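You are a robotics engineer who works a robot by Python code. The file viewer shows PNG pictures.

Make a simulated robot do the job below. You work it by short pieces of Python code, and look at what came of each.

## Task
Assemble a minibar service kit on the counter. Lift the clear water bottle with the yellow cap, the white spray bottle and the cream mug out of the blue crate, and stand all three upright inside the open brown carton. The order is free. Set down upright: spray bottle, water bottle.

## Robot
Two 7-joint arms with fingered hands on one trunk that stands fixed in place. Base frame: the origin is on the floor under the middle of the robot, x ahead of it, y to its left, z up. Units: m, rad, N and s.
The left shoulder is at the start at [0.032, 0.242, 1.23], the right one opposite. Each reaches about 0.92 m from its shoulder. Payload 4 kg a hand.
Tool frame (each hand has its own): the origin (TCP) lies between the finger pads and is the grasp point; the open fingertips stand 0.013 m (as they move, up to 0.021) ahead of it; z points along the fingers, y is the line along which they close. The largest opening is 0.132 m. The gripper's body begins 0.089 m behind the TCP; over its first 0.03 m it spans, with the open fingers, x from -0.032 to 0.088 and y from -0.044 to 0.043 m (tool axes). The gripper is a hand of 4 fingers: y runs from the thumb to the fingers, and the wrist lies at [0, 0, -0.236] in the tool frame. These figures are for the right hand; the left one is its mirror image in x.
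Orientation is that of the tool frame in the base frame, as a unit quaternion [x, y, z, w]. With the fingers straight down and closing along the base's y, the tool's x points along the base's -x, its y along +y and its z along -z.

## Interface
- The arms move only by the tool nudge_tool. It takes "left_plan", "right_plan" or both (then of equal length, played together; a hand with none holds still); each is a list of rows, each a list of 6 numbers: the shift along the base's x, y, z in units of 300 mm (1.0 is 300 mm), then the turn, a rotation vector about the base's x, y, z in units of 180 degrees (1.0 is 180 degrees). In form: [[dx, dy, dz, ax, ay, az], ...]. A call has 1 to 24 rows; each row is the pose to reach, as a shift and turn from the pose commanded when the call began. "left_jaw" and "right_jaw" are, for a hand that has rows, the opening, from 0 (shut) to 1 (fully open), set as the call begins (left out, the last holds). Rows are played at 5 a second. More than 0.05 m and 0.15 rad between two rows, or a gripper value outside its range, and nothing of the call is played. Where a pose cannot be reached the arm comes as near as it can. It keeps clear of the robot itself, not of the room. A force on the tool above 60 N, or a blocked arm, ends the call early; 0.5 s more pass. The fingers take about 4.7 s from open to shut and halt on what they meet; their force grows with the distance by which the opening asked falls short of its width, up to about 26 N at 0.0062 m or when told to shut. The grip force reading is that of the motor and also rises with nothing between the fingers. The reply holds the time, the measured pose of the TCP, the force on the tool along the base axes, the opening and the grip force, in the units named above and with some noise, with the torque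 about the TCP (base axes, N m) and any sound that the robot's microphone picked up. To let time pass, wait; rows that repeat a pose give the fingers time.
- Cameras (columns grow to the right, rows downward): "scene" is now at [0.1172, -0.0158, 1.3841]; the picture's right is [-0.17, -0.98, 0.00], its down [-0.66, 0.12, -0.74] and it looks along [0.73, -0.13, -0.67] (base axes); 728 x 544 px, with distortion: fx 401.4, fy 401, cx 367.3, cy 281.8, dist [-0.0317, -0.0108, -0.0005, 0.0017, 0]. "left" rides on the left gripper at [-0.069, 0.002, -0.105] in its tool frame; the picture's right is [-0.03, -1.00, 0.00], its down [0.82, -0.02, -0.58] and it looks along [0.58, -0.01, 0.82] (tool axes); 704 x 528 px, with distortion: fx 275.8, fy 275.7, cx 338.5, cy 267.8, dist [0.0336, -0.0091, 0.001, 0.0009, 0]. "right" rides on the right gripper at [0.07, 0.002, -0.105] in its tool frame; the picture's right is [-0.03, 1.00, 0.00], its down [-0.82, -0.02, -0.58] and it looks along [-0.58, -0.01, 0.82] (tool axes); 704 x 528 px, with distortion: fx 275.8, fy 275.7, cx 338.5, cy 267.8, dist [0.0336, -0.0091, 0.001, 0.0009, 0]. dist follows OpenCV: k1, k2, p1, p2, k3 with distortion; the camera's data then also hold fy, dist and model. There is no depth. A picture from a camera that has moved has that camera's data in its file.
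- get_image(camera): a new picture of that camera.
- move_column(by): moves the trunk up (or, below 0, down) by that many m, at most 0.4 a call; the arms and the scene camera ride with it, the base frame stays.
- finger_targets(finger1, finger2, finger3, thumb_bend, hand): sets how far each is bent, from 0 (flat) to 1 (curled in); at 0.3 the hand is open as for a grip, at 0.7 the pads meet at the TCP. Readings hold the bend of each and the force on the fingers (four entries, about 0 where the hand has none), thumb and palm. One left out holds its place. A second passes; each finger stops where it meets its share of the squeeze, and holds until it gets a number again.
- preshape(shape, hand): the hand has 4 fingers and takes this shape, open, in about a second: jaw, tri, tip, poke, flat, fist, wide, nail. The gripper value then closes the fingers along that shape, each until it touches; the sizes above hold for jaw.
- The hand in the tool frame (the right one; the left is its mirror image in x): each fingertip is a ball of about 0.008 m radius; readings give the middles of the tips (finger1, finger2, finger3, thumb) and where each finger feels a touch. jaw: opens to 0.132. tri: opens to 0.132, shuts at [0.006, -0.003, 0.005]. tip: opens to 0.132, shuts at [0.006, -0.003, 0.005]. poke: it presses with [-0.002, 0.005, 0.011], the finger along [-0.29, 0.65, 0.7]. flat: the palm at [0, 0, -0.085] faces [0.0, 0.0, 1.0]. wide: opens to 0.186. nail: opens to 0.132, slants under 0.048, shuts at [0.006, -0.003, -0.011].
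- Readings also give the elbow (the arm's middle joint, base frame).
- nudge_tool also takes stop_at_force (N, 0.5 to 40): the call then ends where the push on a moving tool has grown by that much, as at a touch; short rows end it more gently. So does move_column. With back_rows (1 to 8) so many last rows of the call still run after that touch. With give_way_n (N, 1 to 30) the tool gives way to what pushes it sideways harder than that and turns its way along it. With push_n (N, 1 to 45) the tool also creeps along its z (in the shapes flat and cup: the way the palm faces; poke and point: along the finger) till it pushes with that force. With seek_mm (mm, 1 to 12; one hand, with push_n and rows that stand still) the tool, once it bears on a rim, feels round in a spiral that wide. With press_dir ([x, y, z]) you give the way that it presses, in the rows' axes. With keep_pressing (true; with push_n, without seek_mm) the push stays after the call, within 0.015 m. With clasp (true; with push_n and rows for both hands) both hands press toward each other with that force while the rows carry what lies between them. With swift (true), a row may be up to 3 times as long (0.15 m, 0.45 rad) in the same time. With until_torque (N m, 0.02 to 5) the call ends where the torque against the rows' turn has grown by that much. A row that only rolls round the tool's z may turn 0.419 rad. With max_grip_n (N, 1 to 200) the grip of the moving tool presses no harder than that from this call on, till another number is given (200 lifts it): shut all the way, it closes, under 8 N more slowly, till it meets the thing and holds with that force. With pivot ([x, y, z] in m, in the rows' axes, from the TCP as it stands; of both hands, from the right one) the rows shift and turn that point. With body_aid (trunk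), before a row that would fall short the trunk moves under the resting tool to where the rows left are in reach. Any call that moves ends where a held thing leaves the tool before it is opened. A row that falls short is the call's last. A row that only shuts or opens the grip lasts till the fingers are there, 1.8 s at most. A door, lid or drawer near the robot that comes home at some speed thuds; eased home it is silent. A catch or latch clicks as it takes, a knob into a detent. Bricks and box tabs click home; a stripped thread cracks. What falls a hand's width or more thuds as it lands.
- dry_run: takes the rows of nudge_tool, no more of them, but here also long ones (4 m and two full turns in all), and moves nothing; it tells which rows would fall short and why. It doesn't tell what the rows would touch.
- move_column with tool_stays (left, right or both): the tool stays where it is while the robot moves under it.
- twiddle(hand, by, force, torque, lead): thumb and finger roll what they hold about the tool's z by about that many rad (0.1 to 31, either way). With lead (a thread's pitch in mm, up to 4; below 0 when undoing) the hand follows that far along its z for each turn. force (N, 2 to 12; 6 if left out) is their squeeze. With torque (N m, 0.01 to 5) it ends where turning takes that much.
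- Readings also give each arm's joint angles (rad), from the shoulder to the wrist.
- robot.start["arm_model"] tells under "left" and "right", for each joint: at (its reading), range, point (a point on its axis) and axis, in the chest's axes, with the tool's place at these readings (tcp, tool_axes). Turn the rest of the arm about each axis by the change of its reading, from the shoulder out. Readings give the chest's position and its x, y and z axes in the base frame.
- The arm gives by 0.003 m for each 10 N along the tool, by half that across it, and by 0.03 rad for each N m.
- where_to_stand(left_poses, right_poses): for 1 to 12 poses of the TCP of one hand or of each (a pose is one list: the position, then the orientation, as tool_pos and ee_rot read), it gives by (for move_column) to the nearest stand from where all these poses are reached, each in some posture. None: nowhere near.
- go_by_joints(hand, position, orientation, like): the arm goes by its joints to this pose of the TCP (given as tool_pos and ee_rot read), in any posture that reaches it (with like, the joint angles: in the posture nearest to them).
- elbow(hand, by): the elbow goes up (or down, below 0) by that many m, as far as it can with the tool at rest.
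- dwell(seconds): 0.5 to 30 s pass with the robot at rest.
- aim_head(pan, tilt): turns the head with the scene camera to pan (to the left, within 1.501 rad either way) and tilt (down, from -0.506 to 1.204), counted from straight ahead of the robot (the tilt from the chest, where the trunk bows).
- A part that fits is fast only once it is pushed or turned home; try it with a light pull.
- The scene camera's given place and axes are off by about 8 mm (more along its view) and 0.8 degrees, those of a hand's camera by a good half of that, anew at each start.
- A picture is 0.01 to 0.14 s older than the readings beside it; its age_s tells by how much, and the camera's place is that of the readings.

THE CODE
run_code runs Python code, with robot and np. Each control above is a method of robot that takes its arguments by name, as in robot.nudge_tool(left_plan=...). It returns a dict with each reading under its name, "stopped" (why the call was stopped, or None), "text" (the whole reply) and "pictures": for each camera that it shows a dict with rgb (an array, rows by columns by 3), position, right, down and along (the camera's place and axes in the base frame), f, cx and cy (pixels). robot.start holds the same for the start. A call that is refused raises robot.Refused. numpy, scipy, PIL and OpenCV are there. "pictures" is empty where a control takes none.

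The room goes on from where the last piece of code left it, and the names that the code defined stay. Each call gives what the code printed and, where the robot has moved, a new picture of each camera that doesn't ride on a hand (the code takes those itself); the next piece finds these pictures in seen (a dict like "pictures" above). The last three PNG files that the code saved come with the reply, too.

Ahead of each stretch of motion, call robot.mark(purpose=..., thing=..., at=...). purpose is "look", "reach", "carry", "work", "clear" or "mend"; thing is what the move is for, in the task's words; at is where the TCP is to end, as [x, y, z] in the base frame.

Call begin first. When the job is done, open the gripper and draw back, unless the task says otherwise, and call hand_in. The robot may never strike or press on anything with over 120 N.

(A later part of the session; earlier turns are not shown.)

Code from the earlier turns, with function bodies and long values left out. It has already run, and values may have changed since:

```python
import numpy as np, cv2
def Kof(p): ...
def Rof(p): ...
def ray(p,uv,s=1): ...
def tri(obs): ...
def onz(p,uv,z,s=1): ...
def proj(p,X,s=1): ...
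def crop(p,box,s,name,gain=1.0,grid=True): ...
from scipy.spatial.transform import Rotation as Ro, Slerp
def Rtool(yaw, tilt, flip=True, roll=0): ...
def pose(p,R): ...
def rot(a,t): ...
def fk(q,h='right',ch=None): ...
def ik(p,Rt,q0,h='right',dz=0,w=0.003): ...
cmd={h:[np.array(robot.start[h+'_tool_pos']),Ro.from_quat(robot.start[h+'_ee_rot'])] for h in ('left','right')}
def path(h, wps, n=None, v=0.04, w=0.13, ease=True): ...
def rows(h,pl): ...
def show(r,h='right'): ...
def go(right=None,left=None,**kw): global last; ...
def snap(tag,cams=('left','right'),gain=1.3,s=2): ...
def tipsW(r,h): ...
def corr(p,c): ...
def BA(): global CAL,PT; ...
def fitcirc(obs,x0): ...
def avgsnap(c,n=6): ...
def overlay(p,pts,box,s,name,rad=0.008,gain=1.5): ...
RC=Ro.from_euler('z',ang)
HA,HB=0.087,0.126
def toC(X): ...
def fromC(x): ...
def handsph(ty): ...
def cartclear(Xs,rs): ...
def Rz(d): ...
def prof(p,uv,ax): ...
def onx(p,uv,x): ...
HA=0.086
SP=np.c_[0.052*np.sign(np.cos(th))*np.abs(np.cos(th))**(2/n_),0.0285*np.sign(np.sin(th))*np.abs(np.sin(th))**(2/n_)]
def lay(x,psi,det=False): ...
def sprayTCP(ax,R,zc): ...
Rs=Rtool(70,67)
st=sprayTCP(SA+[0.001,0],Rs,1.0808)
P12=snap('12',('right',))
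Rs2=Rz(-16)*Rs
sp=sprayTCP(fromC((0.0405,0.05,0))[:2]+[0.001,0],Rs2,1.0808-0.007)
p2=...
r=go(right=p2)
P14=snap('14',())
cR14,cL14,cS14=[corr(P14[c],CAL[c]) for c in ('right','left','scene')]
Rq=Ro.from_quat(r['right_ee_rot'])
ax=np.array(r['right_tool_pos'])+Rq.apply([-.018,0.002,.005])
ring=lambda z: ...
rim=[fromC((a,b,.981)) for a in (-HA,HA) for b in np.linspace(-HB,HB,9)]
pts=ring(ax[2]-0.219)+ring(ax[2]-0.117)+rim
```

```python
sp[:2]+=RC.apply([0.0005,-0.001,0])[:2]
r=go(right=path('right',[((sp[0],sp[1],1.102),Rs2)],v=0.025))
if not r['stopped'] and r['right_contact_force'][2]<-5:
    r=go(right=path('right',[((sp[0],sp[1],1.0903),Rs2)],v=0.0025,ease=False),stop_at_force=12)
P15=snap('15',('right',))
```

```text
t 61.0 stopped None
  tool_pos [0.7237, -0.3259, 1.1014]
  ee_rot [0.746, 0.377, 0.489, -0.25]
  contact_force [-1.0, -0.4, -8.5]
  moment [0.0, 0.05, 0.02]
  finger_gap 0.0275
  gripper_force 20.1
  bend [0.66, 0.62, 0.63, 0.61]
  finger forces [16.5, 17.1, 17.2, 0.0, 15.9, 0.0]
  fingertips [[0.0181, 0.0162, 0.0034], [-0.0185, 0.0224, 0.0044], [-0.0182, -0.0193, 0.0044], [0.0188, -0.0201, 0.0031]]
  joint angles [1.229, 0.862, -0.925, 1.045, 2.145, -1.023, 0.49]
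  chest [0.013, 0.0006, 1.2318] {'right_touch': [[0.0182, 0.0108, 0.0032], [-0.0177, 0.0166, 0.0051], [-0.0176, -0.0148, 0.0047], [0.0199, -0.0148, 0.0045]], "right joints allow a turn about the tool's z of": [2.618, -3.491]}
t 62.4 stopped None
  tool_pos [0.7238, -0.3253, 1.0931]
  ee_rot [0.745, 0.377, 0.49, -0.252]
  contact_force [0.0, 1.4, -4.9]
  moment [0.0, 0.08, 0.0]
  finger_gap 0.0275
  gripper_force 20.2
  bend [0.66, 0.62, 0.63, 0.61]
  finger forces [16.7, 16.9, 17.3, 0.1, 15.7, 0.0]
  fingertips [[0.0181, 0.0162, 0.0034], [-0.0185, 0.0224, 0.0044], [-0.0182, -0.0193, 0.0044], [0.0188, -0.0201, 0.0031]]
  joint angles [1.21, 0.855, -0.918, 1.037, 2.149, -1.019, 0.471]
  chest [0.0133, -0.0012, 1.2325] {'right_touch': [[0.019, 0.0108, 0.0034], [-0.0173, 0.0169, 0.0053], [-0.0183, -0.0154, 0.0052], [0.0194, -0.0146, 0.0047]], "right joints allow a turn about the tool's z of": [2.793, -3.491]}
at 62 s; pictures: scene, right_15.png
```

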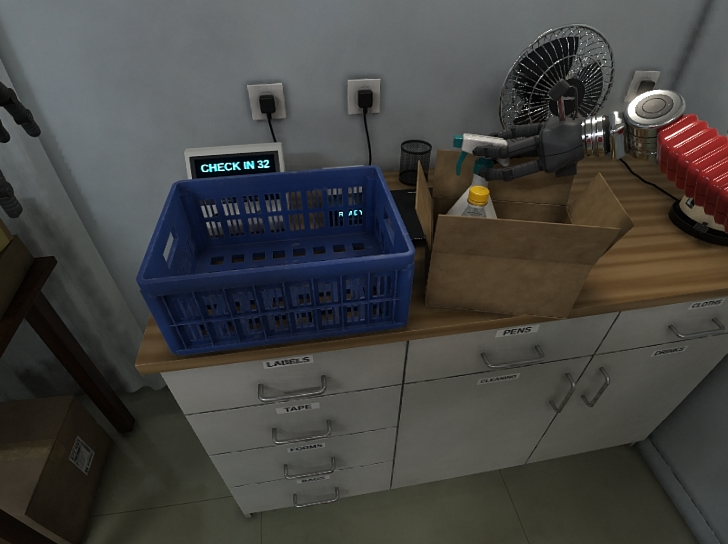

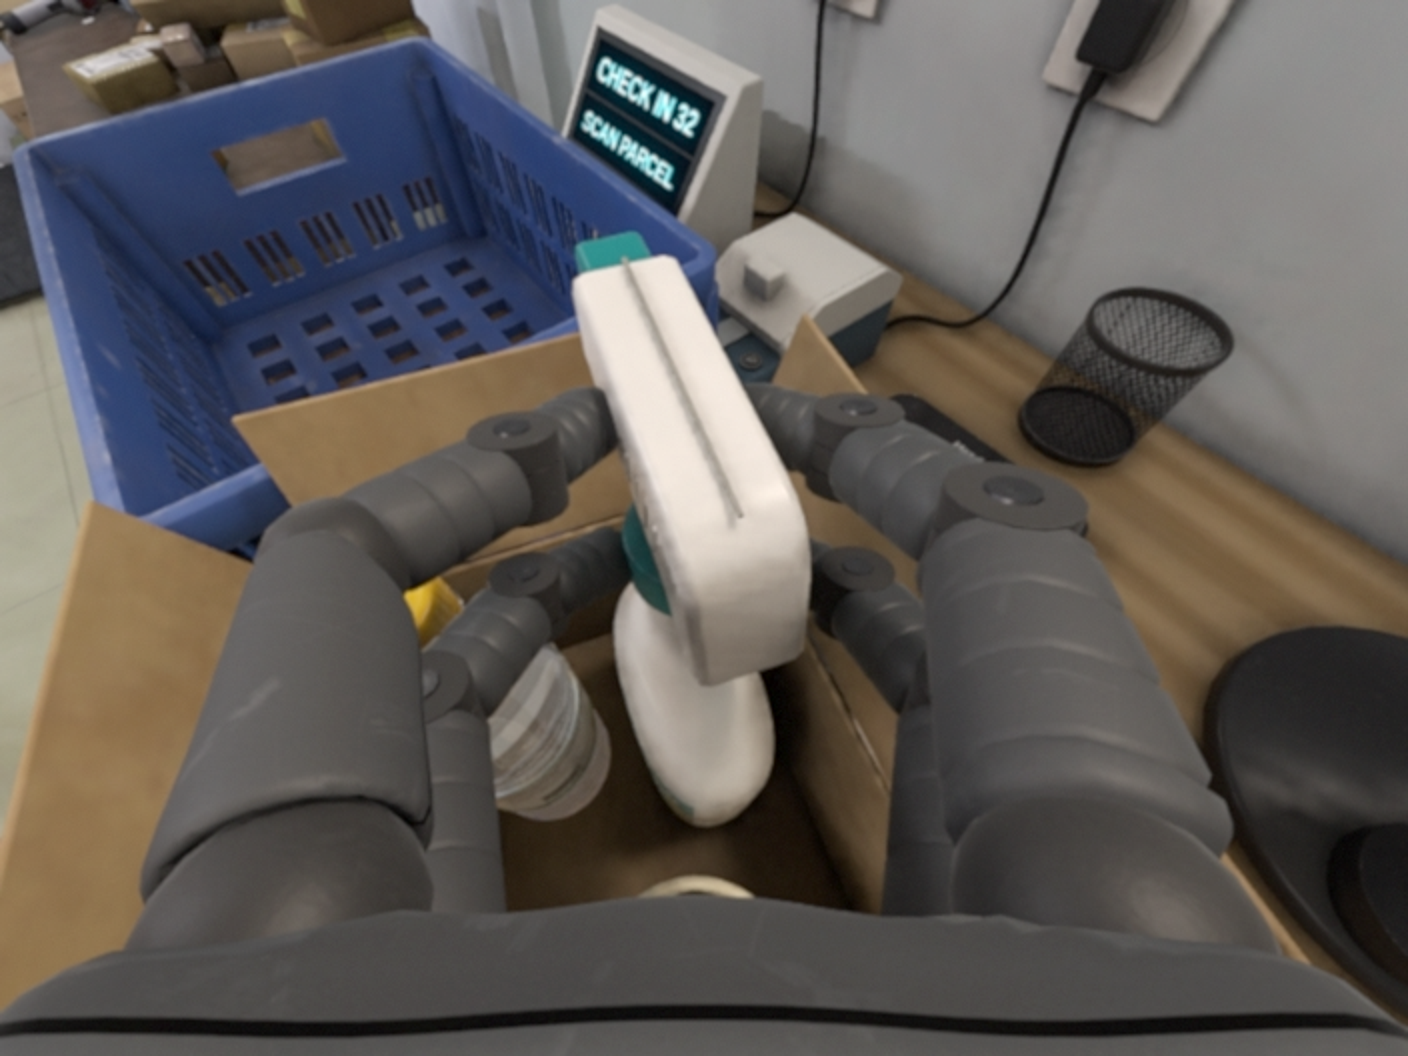

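```python
r=go(right=[(np.array([sp[0]+0.0003,sp[1]+0.001,1.088]),Rs2)])
if r['right_contact_force'][2]>-4.5:
    robot.mark(purpose='clear',thing='white spray bottle',at=[0.62,-0.41,1.22])
    r=go(right=[tuple(cmd['right'])],right_jaw=0.40)
P16=snap('16',('right',))
crop(P16['scene'],(400,90,660,260),5,'b.png',1.4)
```

```text
t 62.8 stopped None
  tool_pos [0.7231, -0.3228, 1.0924]
  ee_rot [0.745, 0.378, 0.49, -0.251]
  contact_force [0.4, 1.0, 0.2]
  moment [-0.02, 0.01, 0.01]
  finger_gap 0.0276
  gripper_force 20.2
  bend [0.66, 0.62, 0.64, 0.61]
  finger forces [16.6, 17.6, 17.3, 0.1, 16.0, 0.0]
  fingertips [[0.0181, 0.0162, 0.0034], [-0.0185, 0.0224, 0.0044], [-0.0182, -0.0193, 0.0044], [0.0188, -0.0201, 0.0031]]
  joint angles [1.208, 0.855, -0.918, 1.042, 2.147, -1.016, 0.473]
  chest [0.0128, -0.0009, 1.2326] {'right_touch': [[0.018, 0.0101, 0.0028], [-0.0186, 0.0163, 0.0046], [-0.0182, -0.0153, 0.0055], [0.0196, -0.0147, 0.0045]], "right joints allow a turn about the tool's z of": [2.793, -3.491]}
t 65.3 stopped None
  tool_pos [0.7236, -0.322, 1.0917]
  ee_rot [0.746, 0.377, 0.489, -0.25]
  contact_force [-0.3, -0.6, -0.4]
  moment [-0.01, -0.02, 0.01]
  finger_gap 0.053
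  gripper_force 0.1
  bend [0.54, 0.54, 0.54, 0.54]
  finger forces [0.1, 0.1, 0.0, 0.1, 0.1, 0.0]
  fingertips [[0.0177, 0.0342, 0.0049], [-0.0178, 0.0339, 0.0049], [-0.0174, -0.0338, 0.0044], [0.0191, -0.0338, 0.0054]]
  joint angles [1.21, 0.852, -0.918, 1.038, 2.143, -1.016, 0.475]
  chest [0.013, -0.001, 1.2325] {'left_mean force': [-0.12, 0.09, -0.13], 'right_mean force': [0.06, 0.48, 0.14], "right joints allow a turn about the tool's z of": [2.793, -3.491]}
at 65 s; pictures: scene, right_16.png, b.png
```

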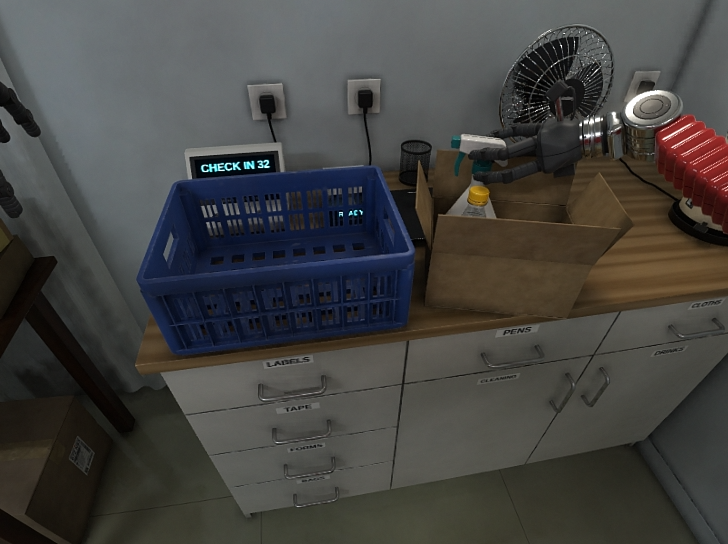

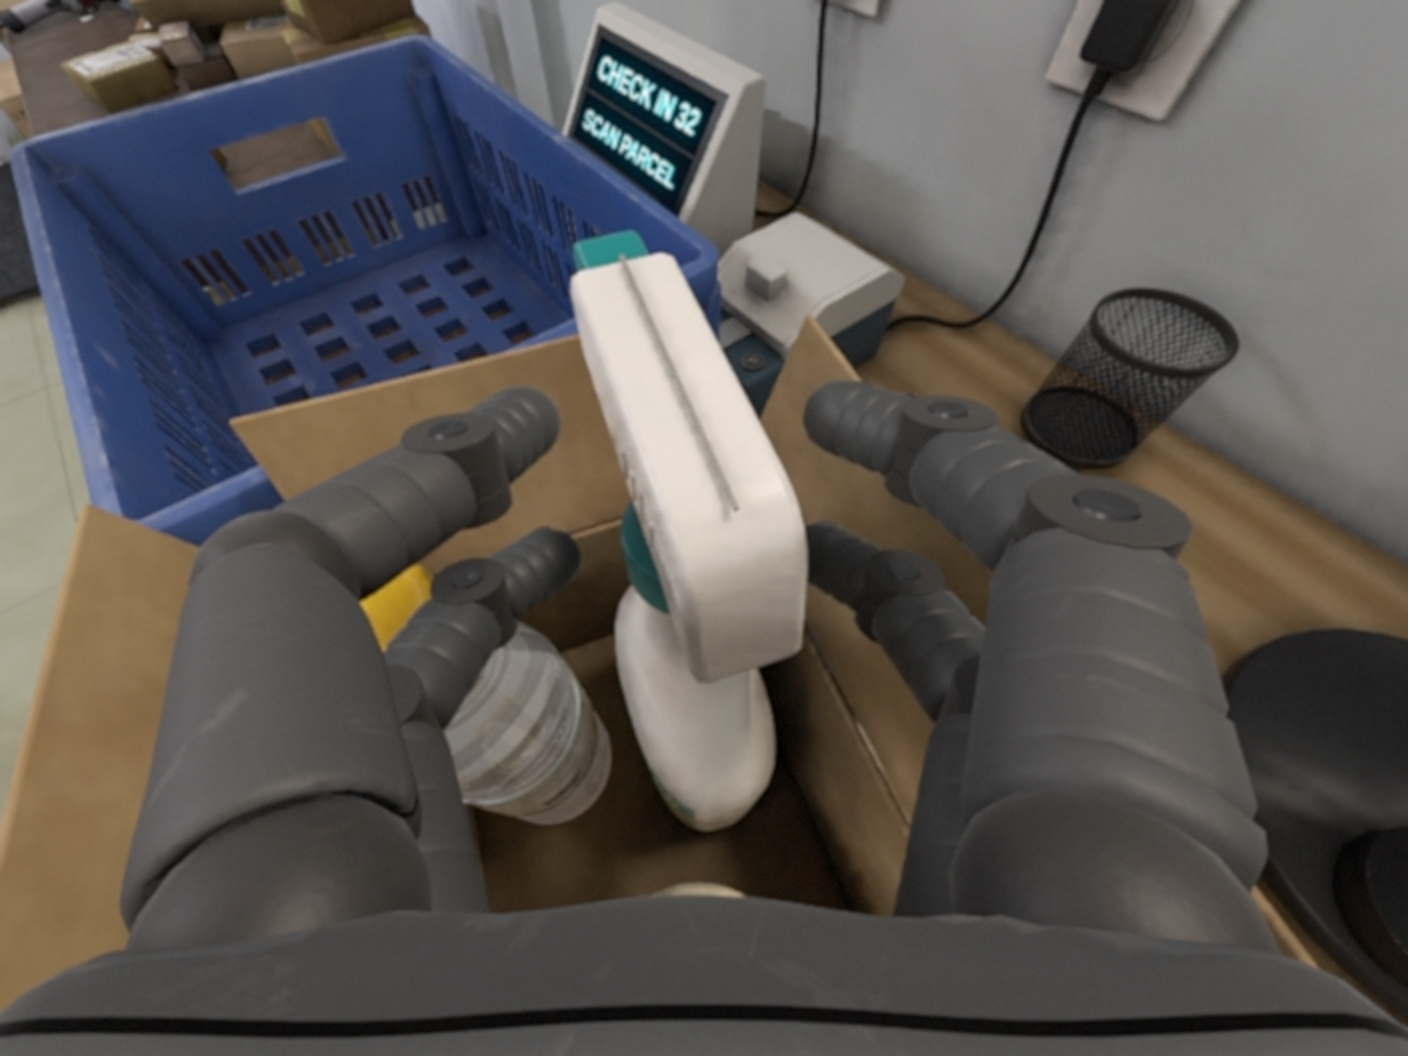

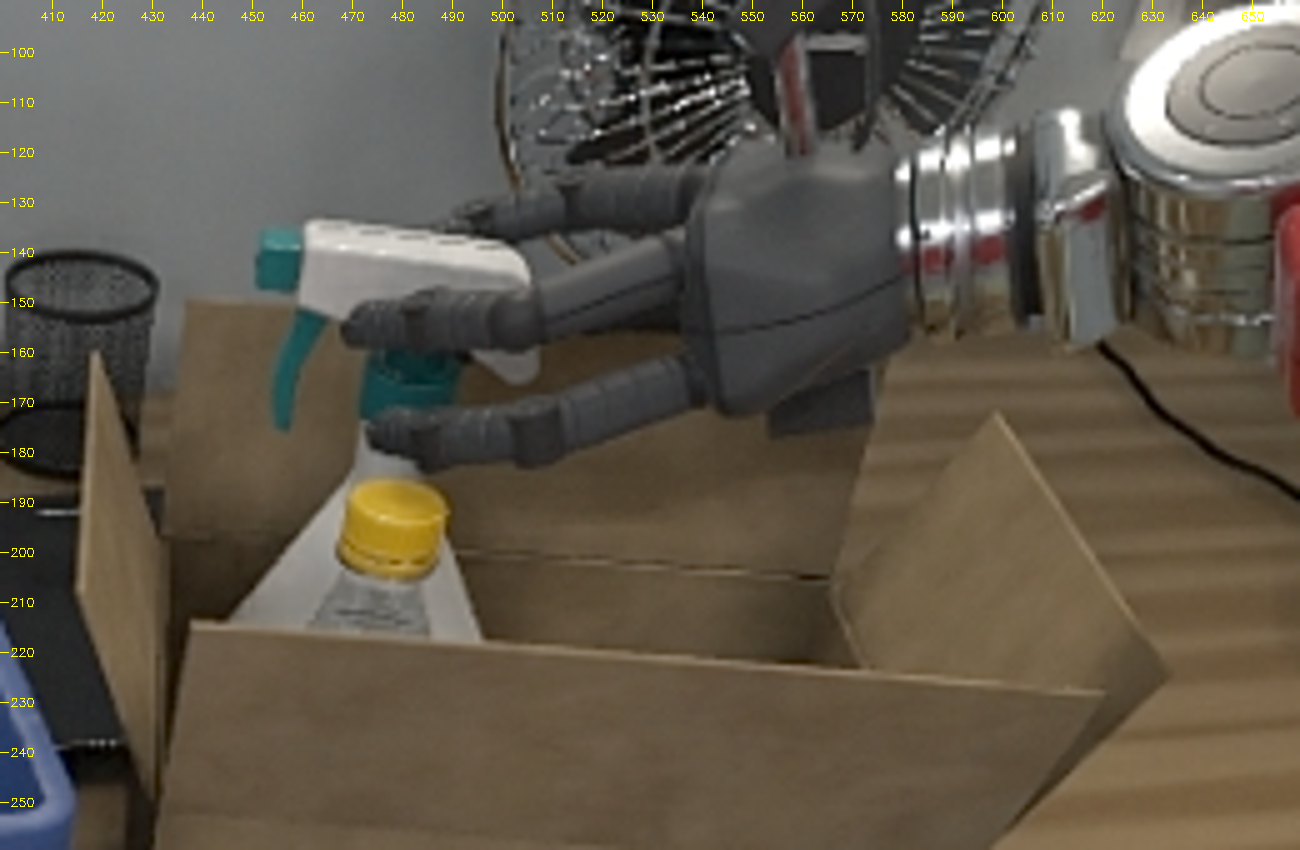

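```python
p0=cmd['right'][0]
p3=path('right',[(p0+RC.apply([0,-0.055,0.06]),Rs2),((0.655,-0.435,1.225),Rs2)],v=0.025)
d=robot.dry_run(right_plan=rows('right',p3))['text'];print(d)
if d.startswith('every'):
    robot.mark(purpose='clear',thing='white spray bottle',at=[0.655,-0.435,1.225])
    r=go(right=p3,right_jaw=0.85)
P17=snap('17',('scene','right'))
cS17=corr(P17['scene'],CAL['scene'])
for n in ['lflapN','lflapF','nflapL','nflapR','fflapL','cnr','cnl']: print(n,proj(cS17,PT[n],2))
```

```text
every row is in reach
right fingertips at the last pose, as now bent (base frame): [[0.688, -0.445, 1.24], [0.68, -0.456, 1.207], [0.625, -0.416, 1.207], [0.633, -0.405, 1.241]]
t 67.7 stopped None
  tool_pos [0.6538, -0.4348, 1.2258]
  ee_rot [0.745, 0.377, 0.49, -0.25]
  contact_force [0.2, 0.4, -0.3]
  moment [0.0, 0.01, 0.0]
  finger_gap 0.112
  gripper_force 0.2
  bend [0.36, 0.36, 0.36, 0.36]
  finger forces [0.0, 0.0, 0.1, 0.0, 0.0, 0.0]
  fingertips [[0.0179, 0.0644, 0.0053], [-0.0178, 0.0638, 0.0056], [-0.0179, -0.064, 0.0046], [0.0187, -0.0635, 0.005]]
  joint angles [1.395, 1.058, -0.857, 1.031, 2.183, -1.312, 0.562]
  chest [0.0129, -0.001, 1.2324] {"right joints allow a turn about the tool's z of": [2.443, -3.665]}
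lflapN [[830.9898 416.6201]]
lflapF [[837.3352 321.7989]]
nflapL [[877.4257 429.4709]]
nflapR [[1241.7734  456.2427]]
fflapL [[874.5472 300.5764]]
cnr [[815.1085 501.8595]]
cnl [[286.936  556.6641]]
at 68 s; pictures: scene, scene_17.png, right_17.png
```

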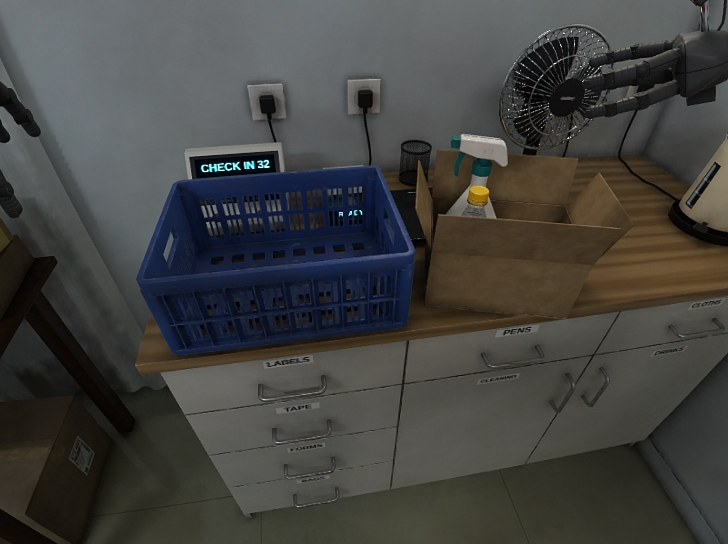

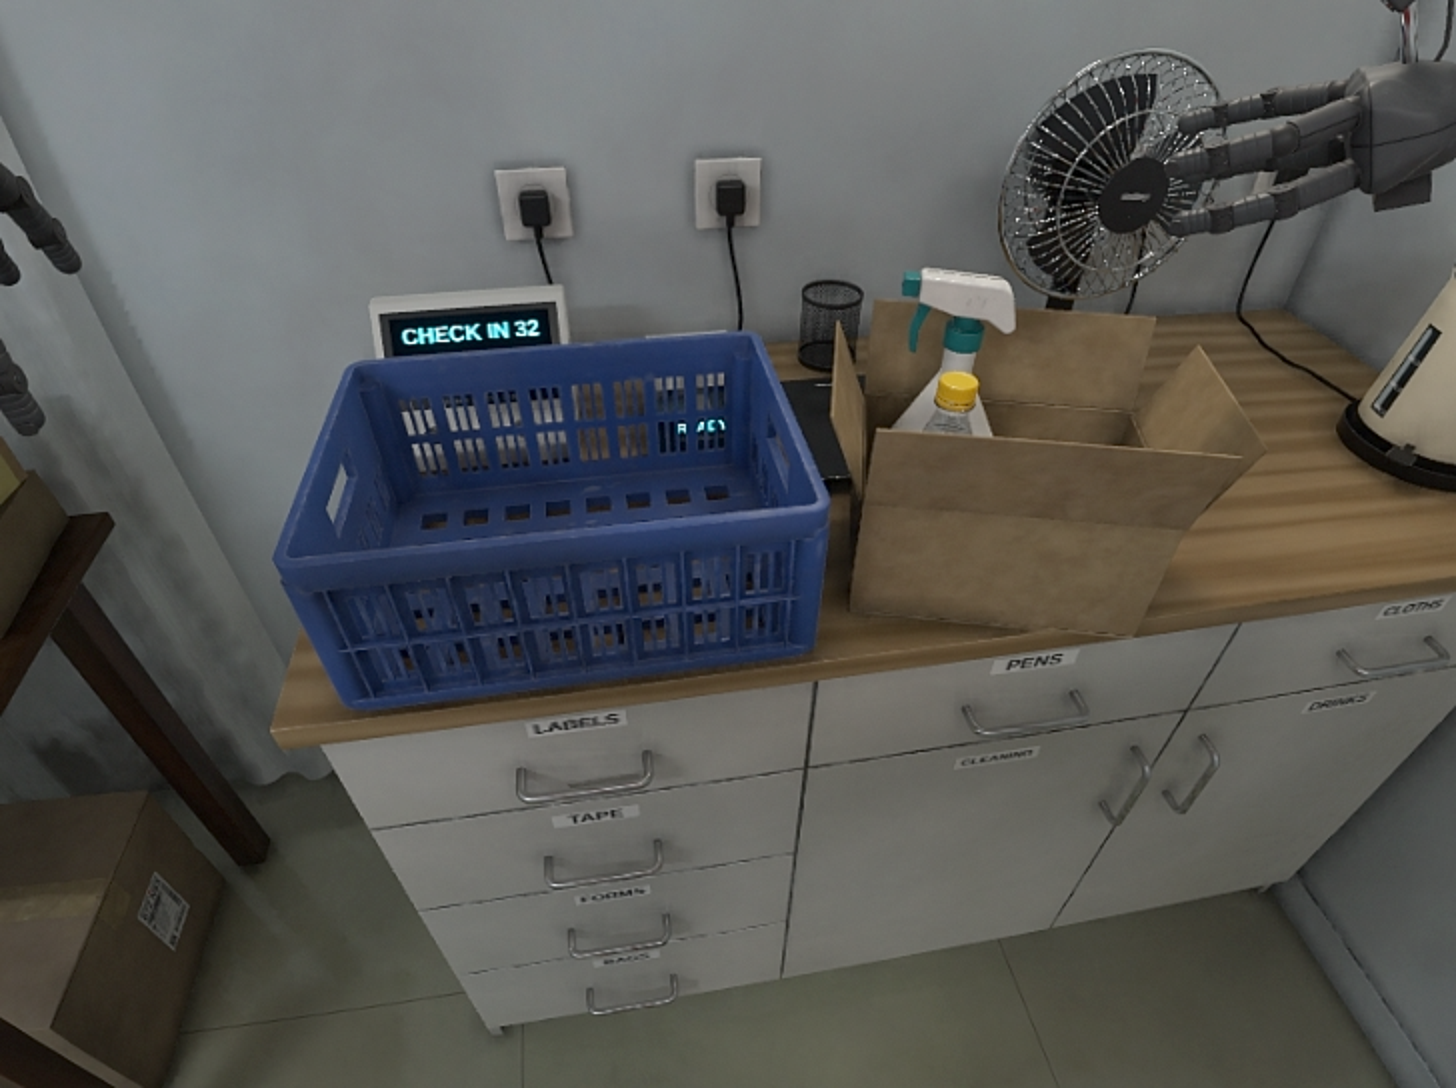

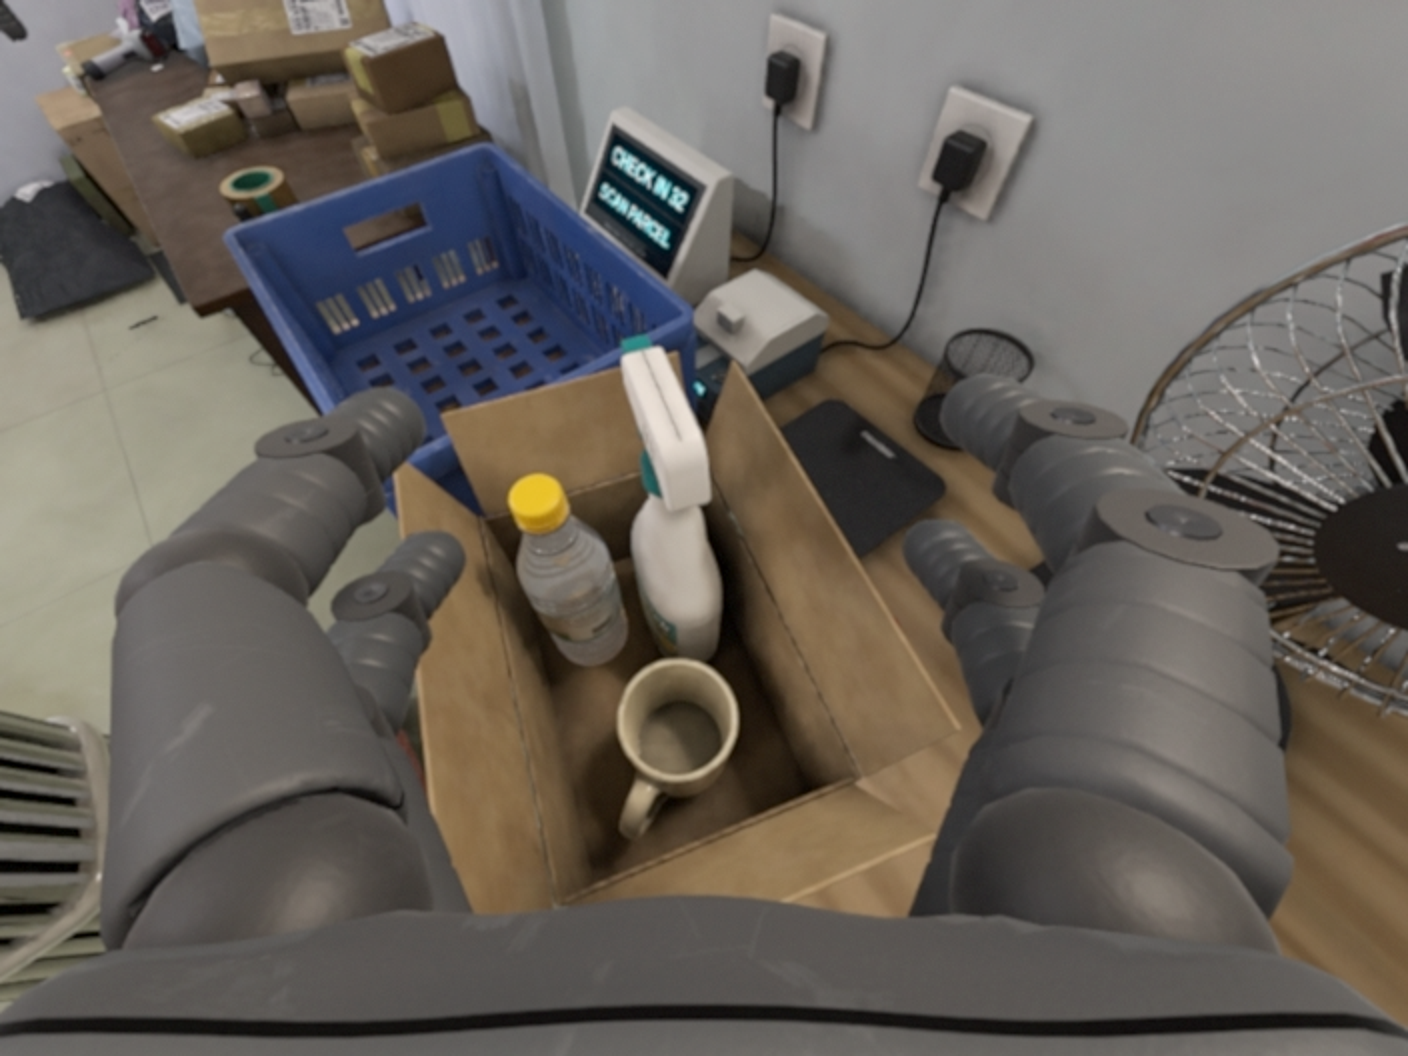

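Request:
hand_in()

```text
Handed in.
```

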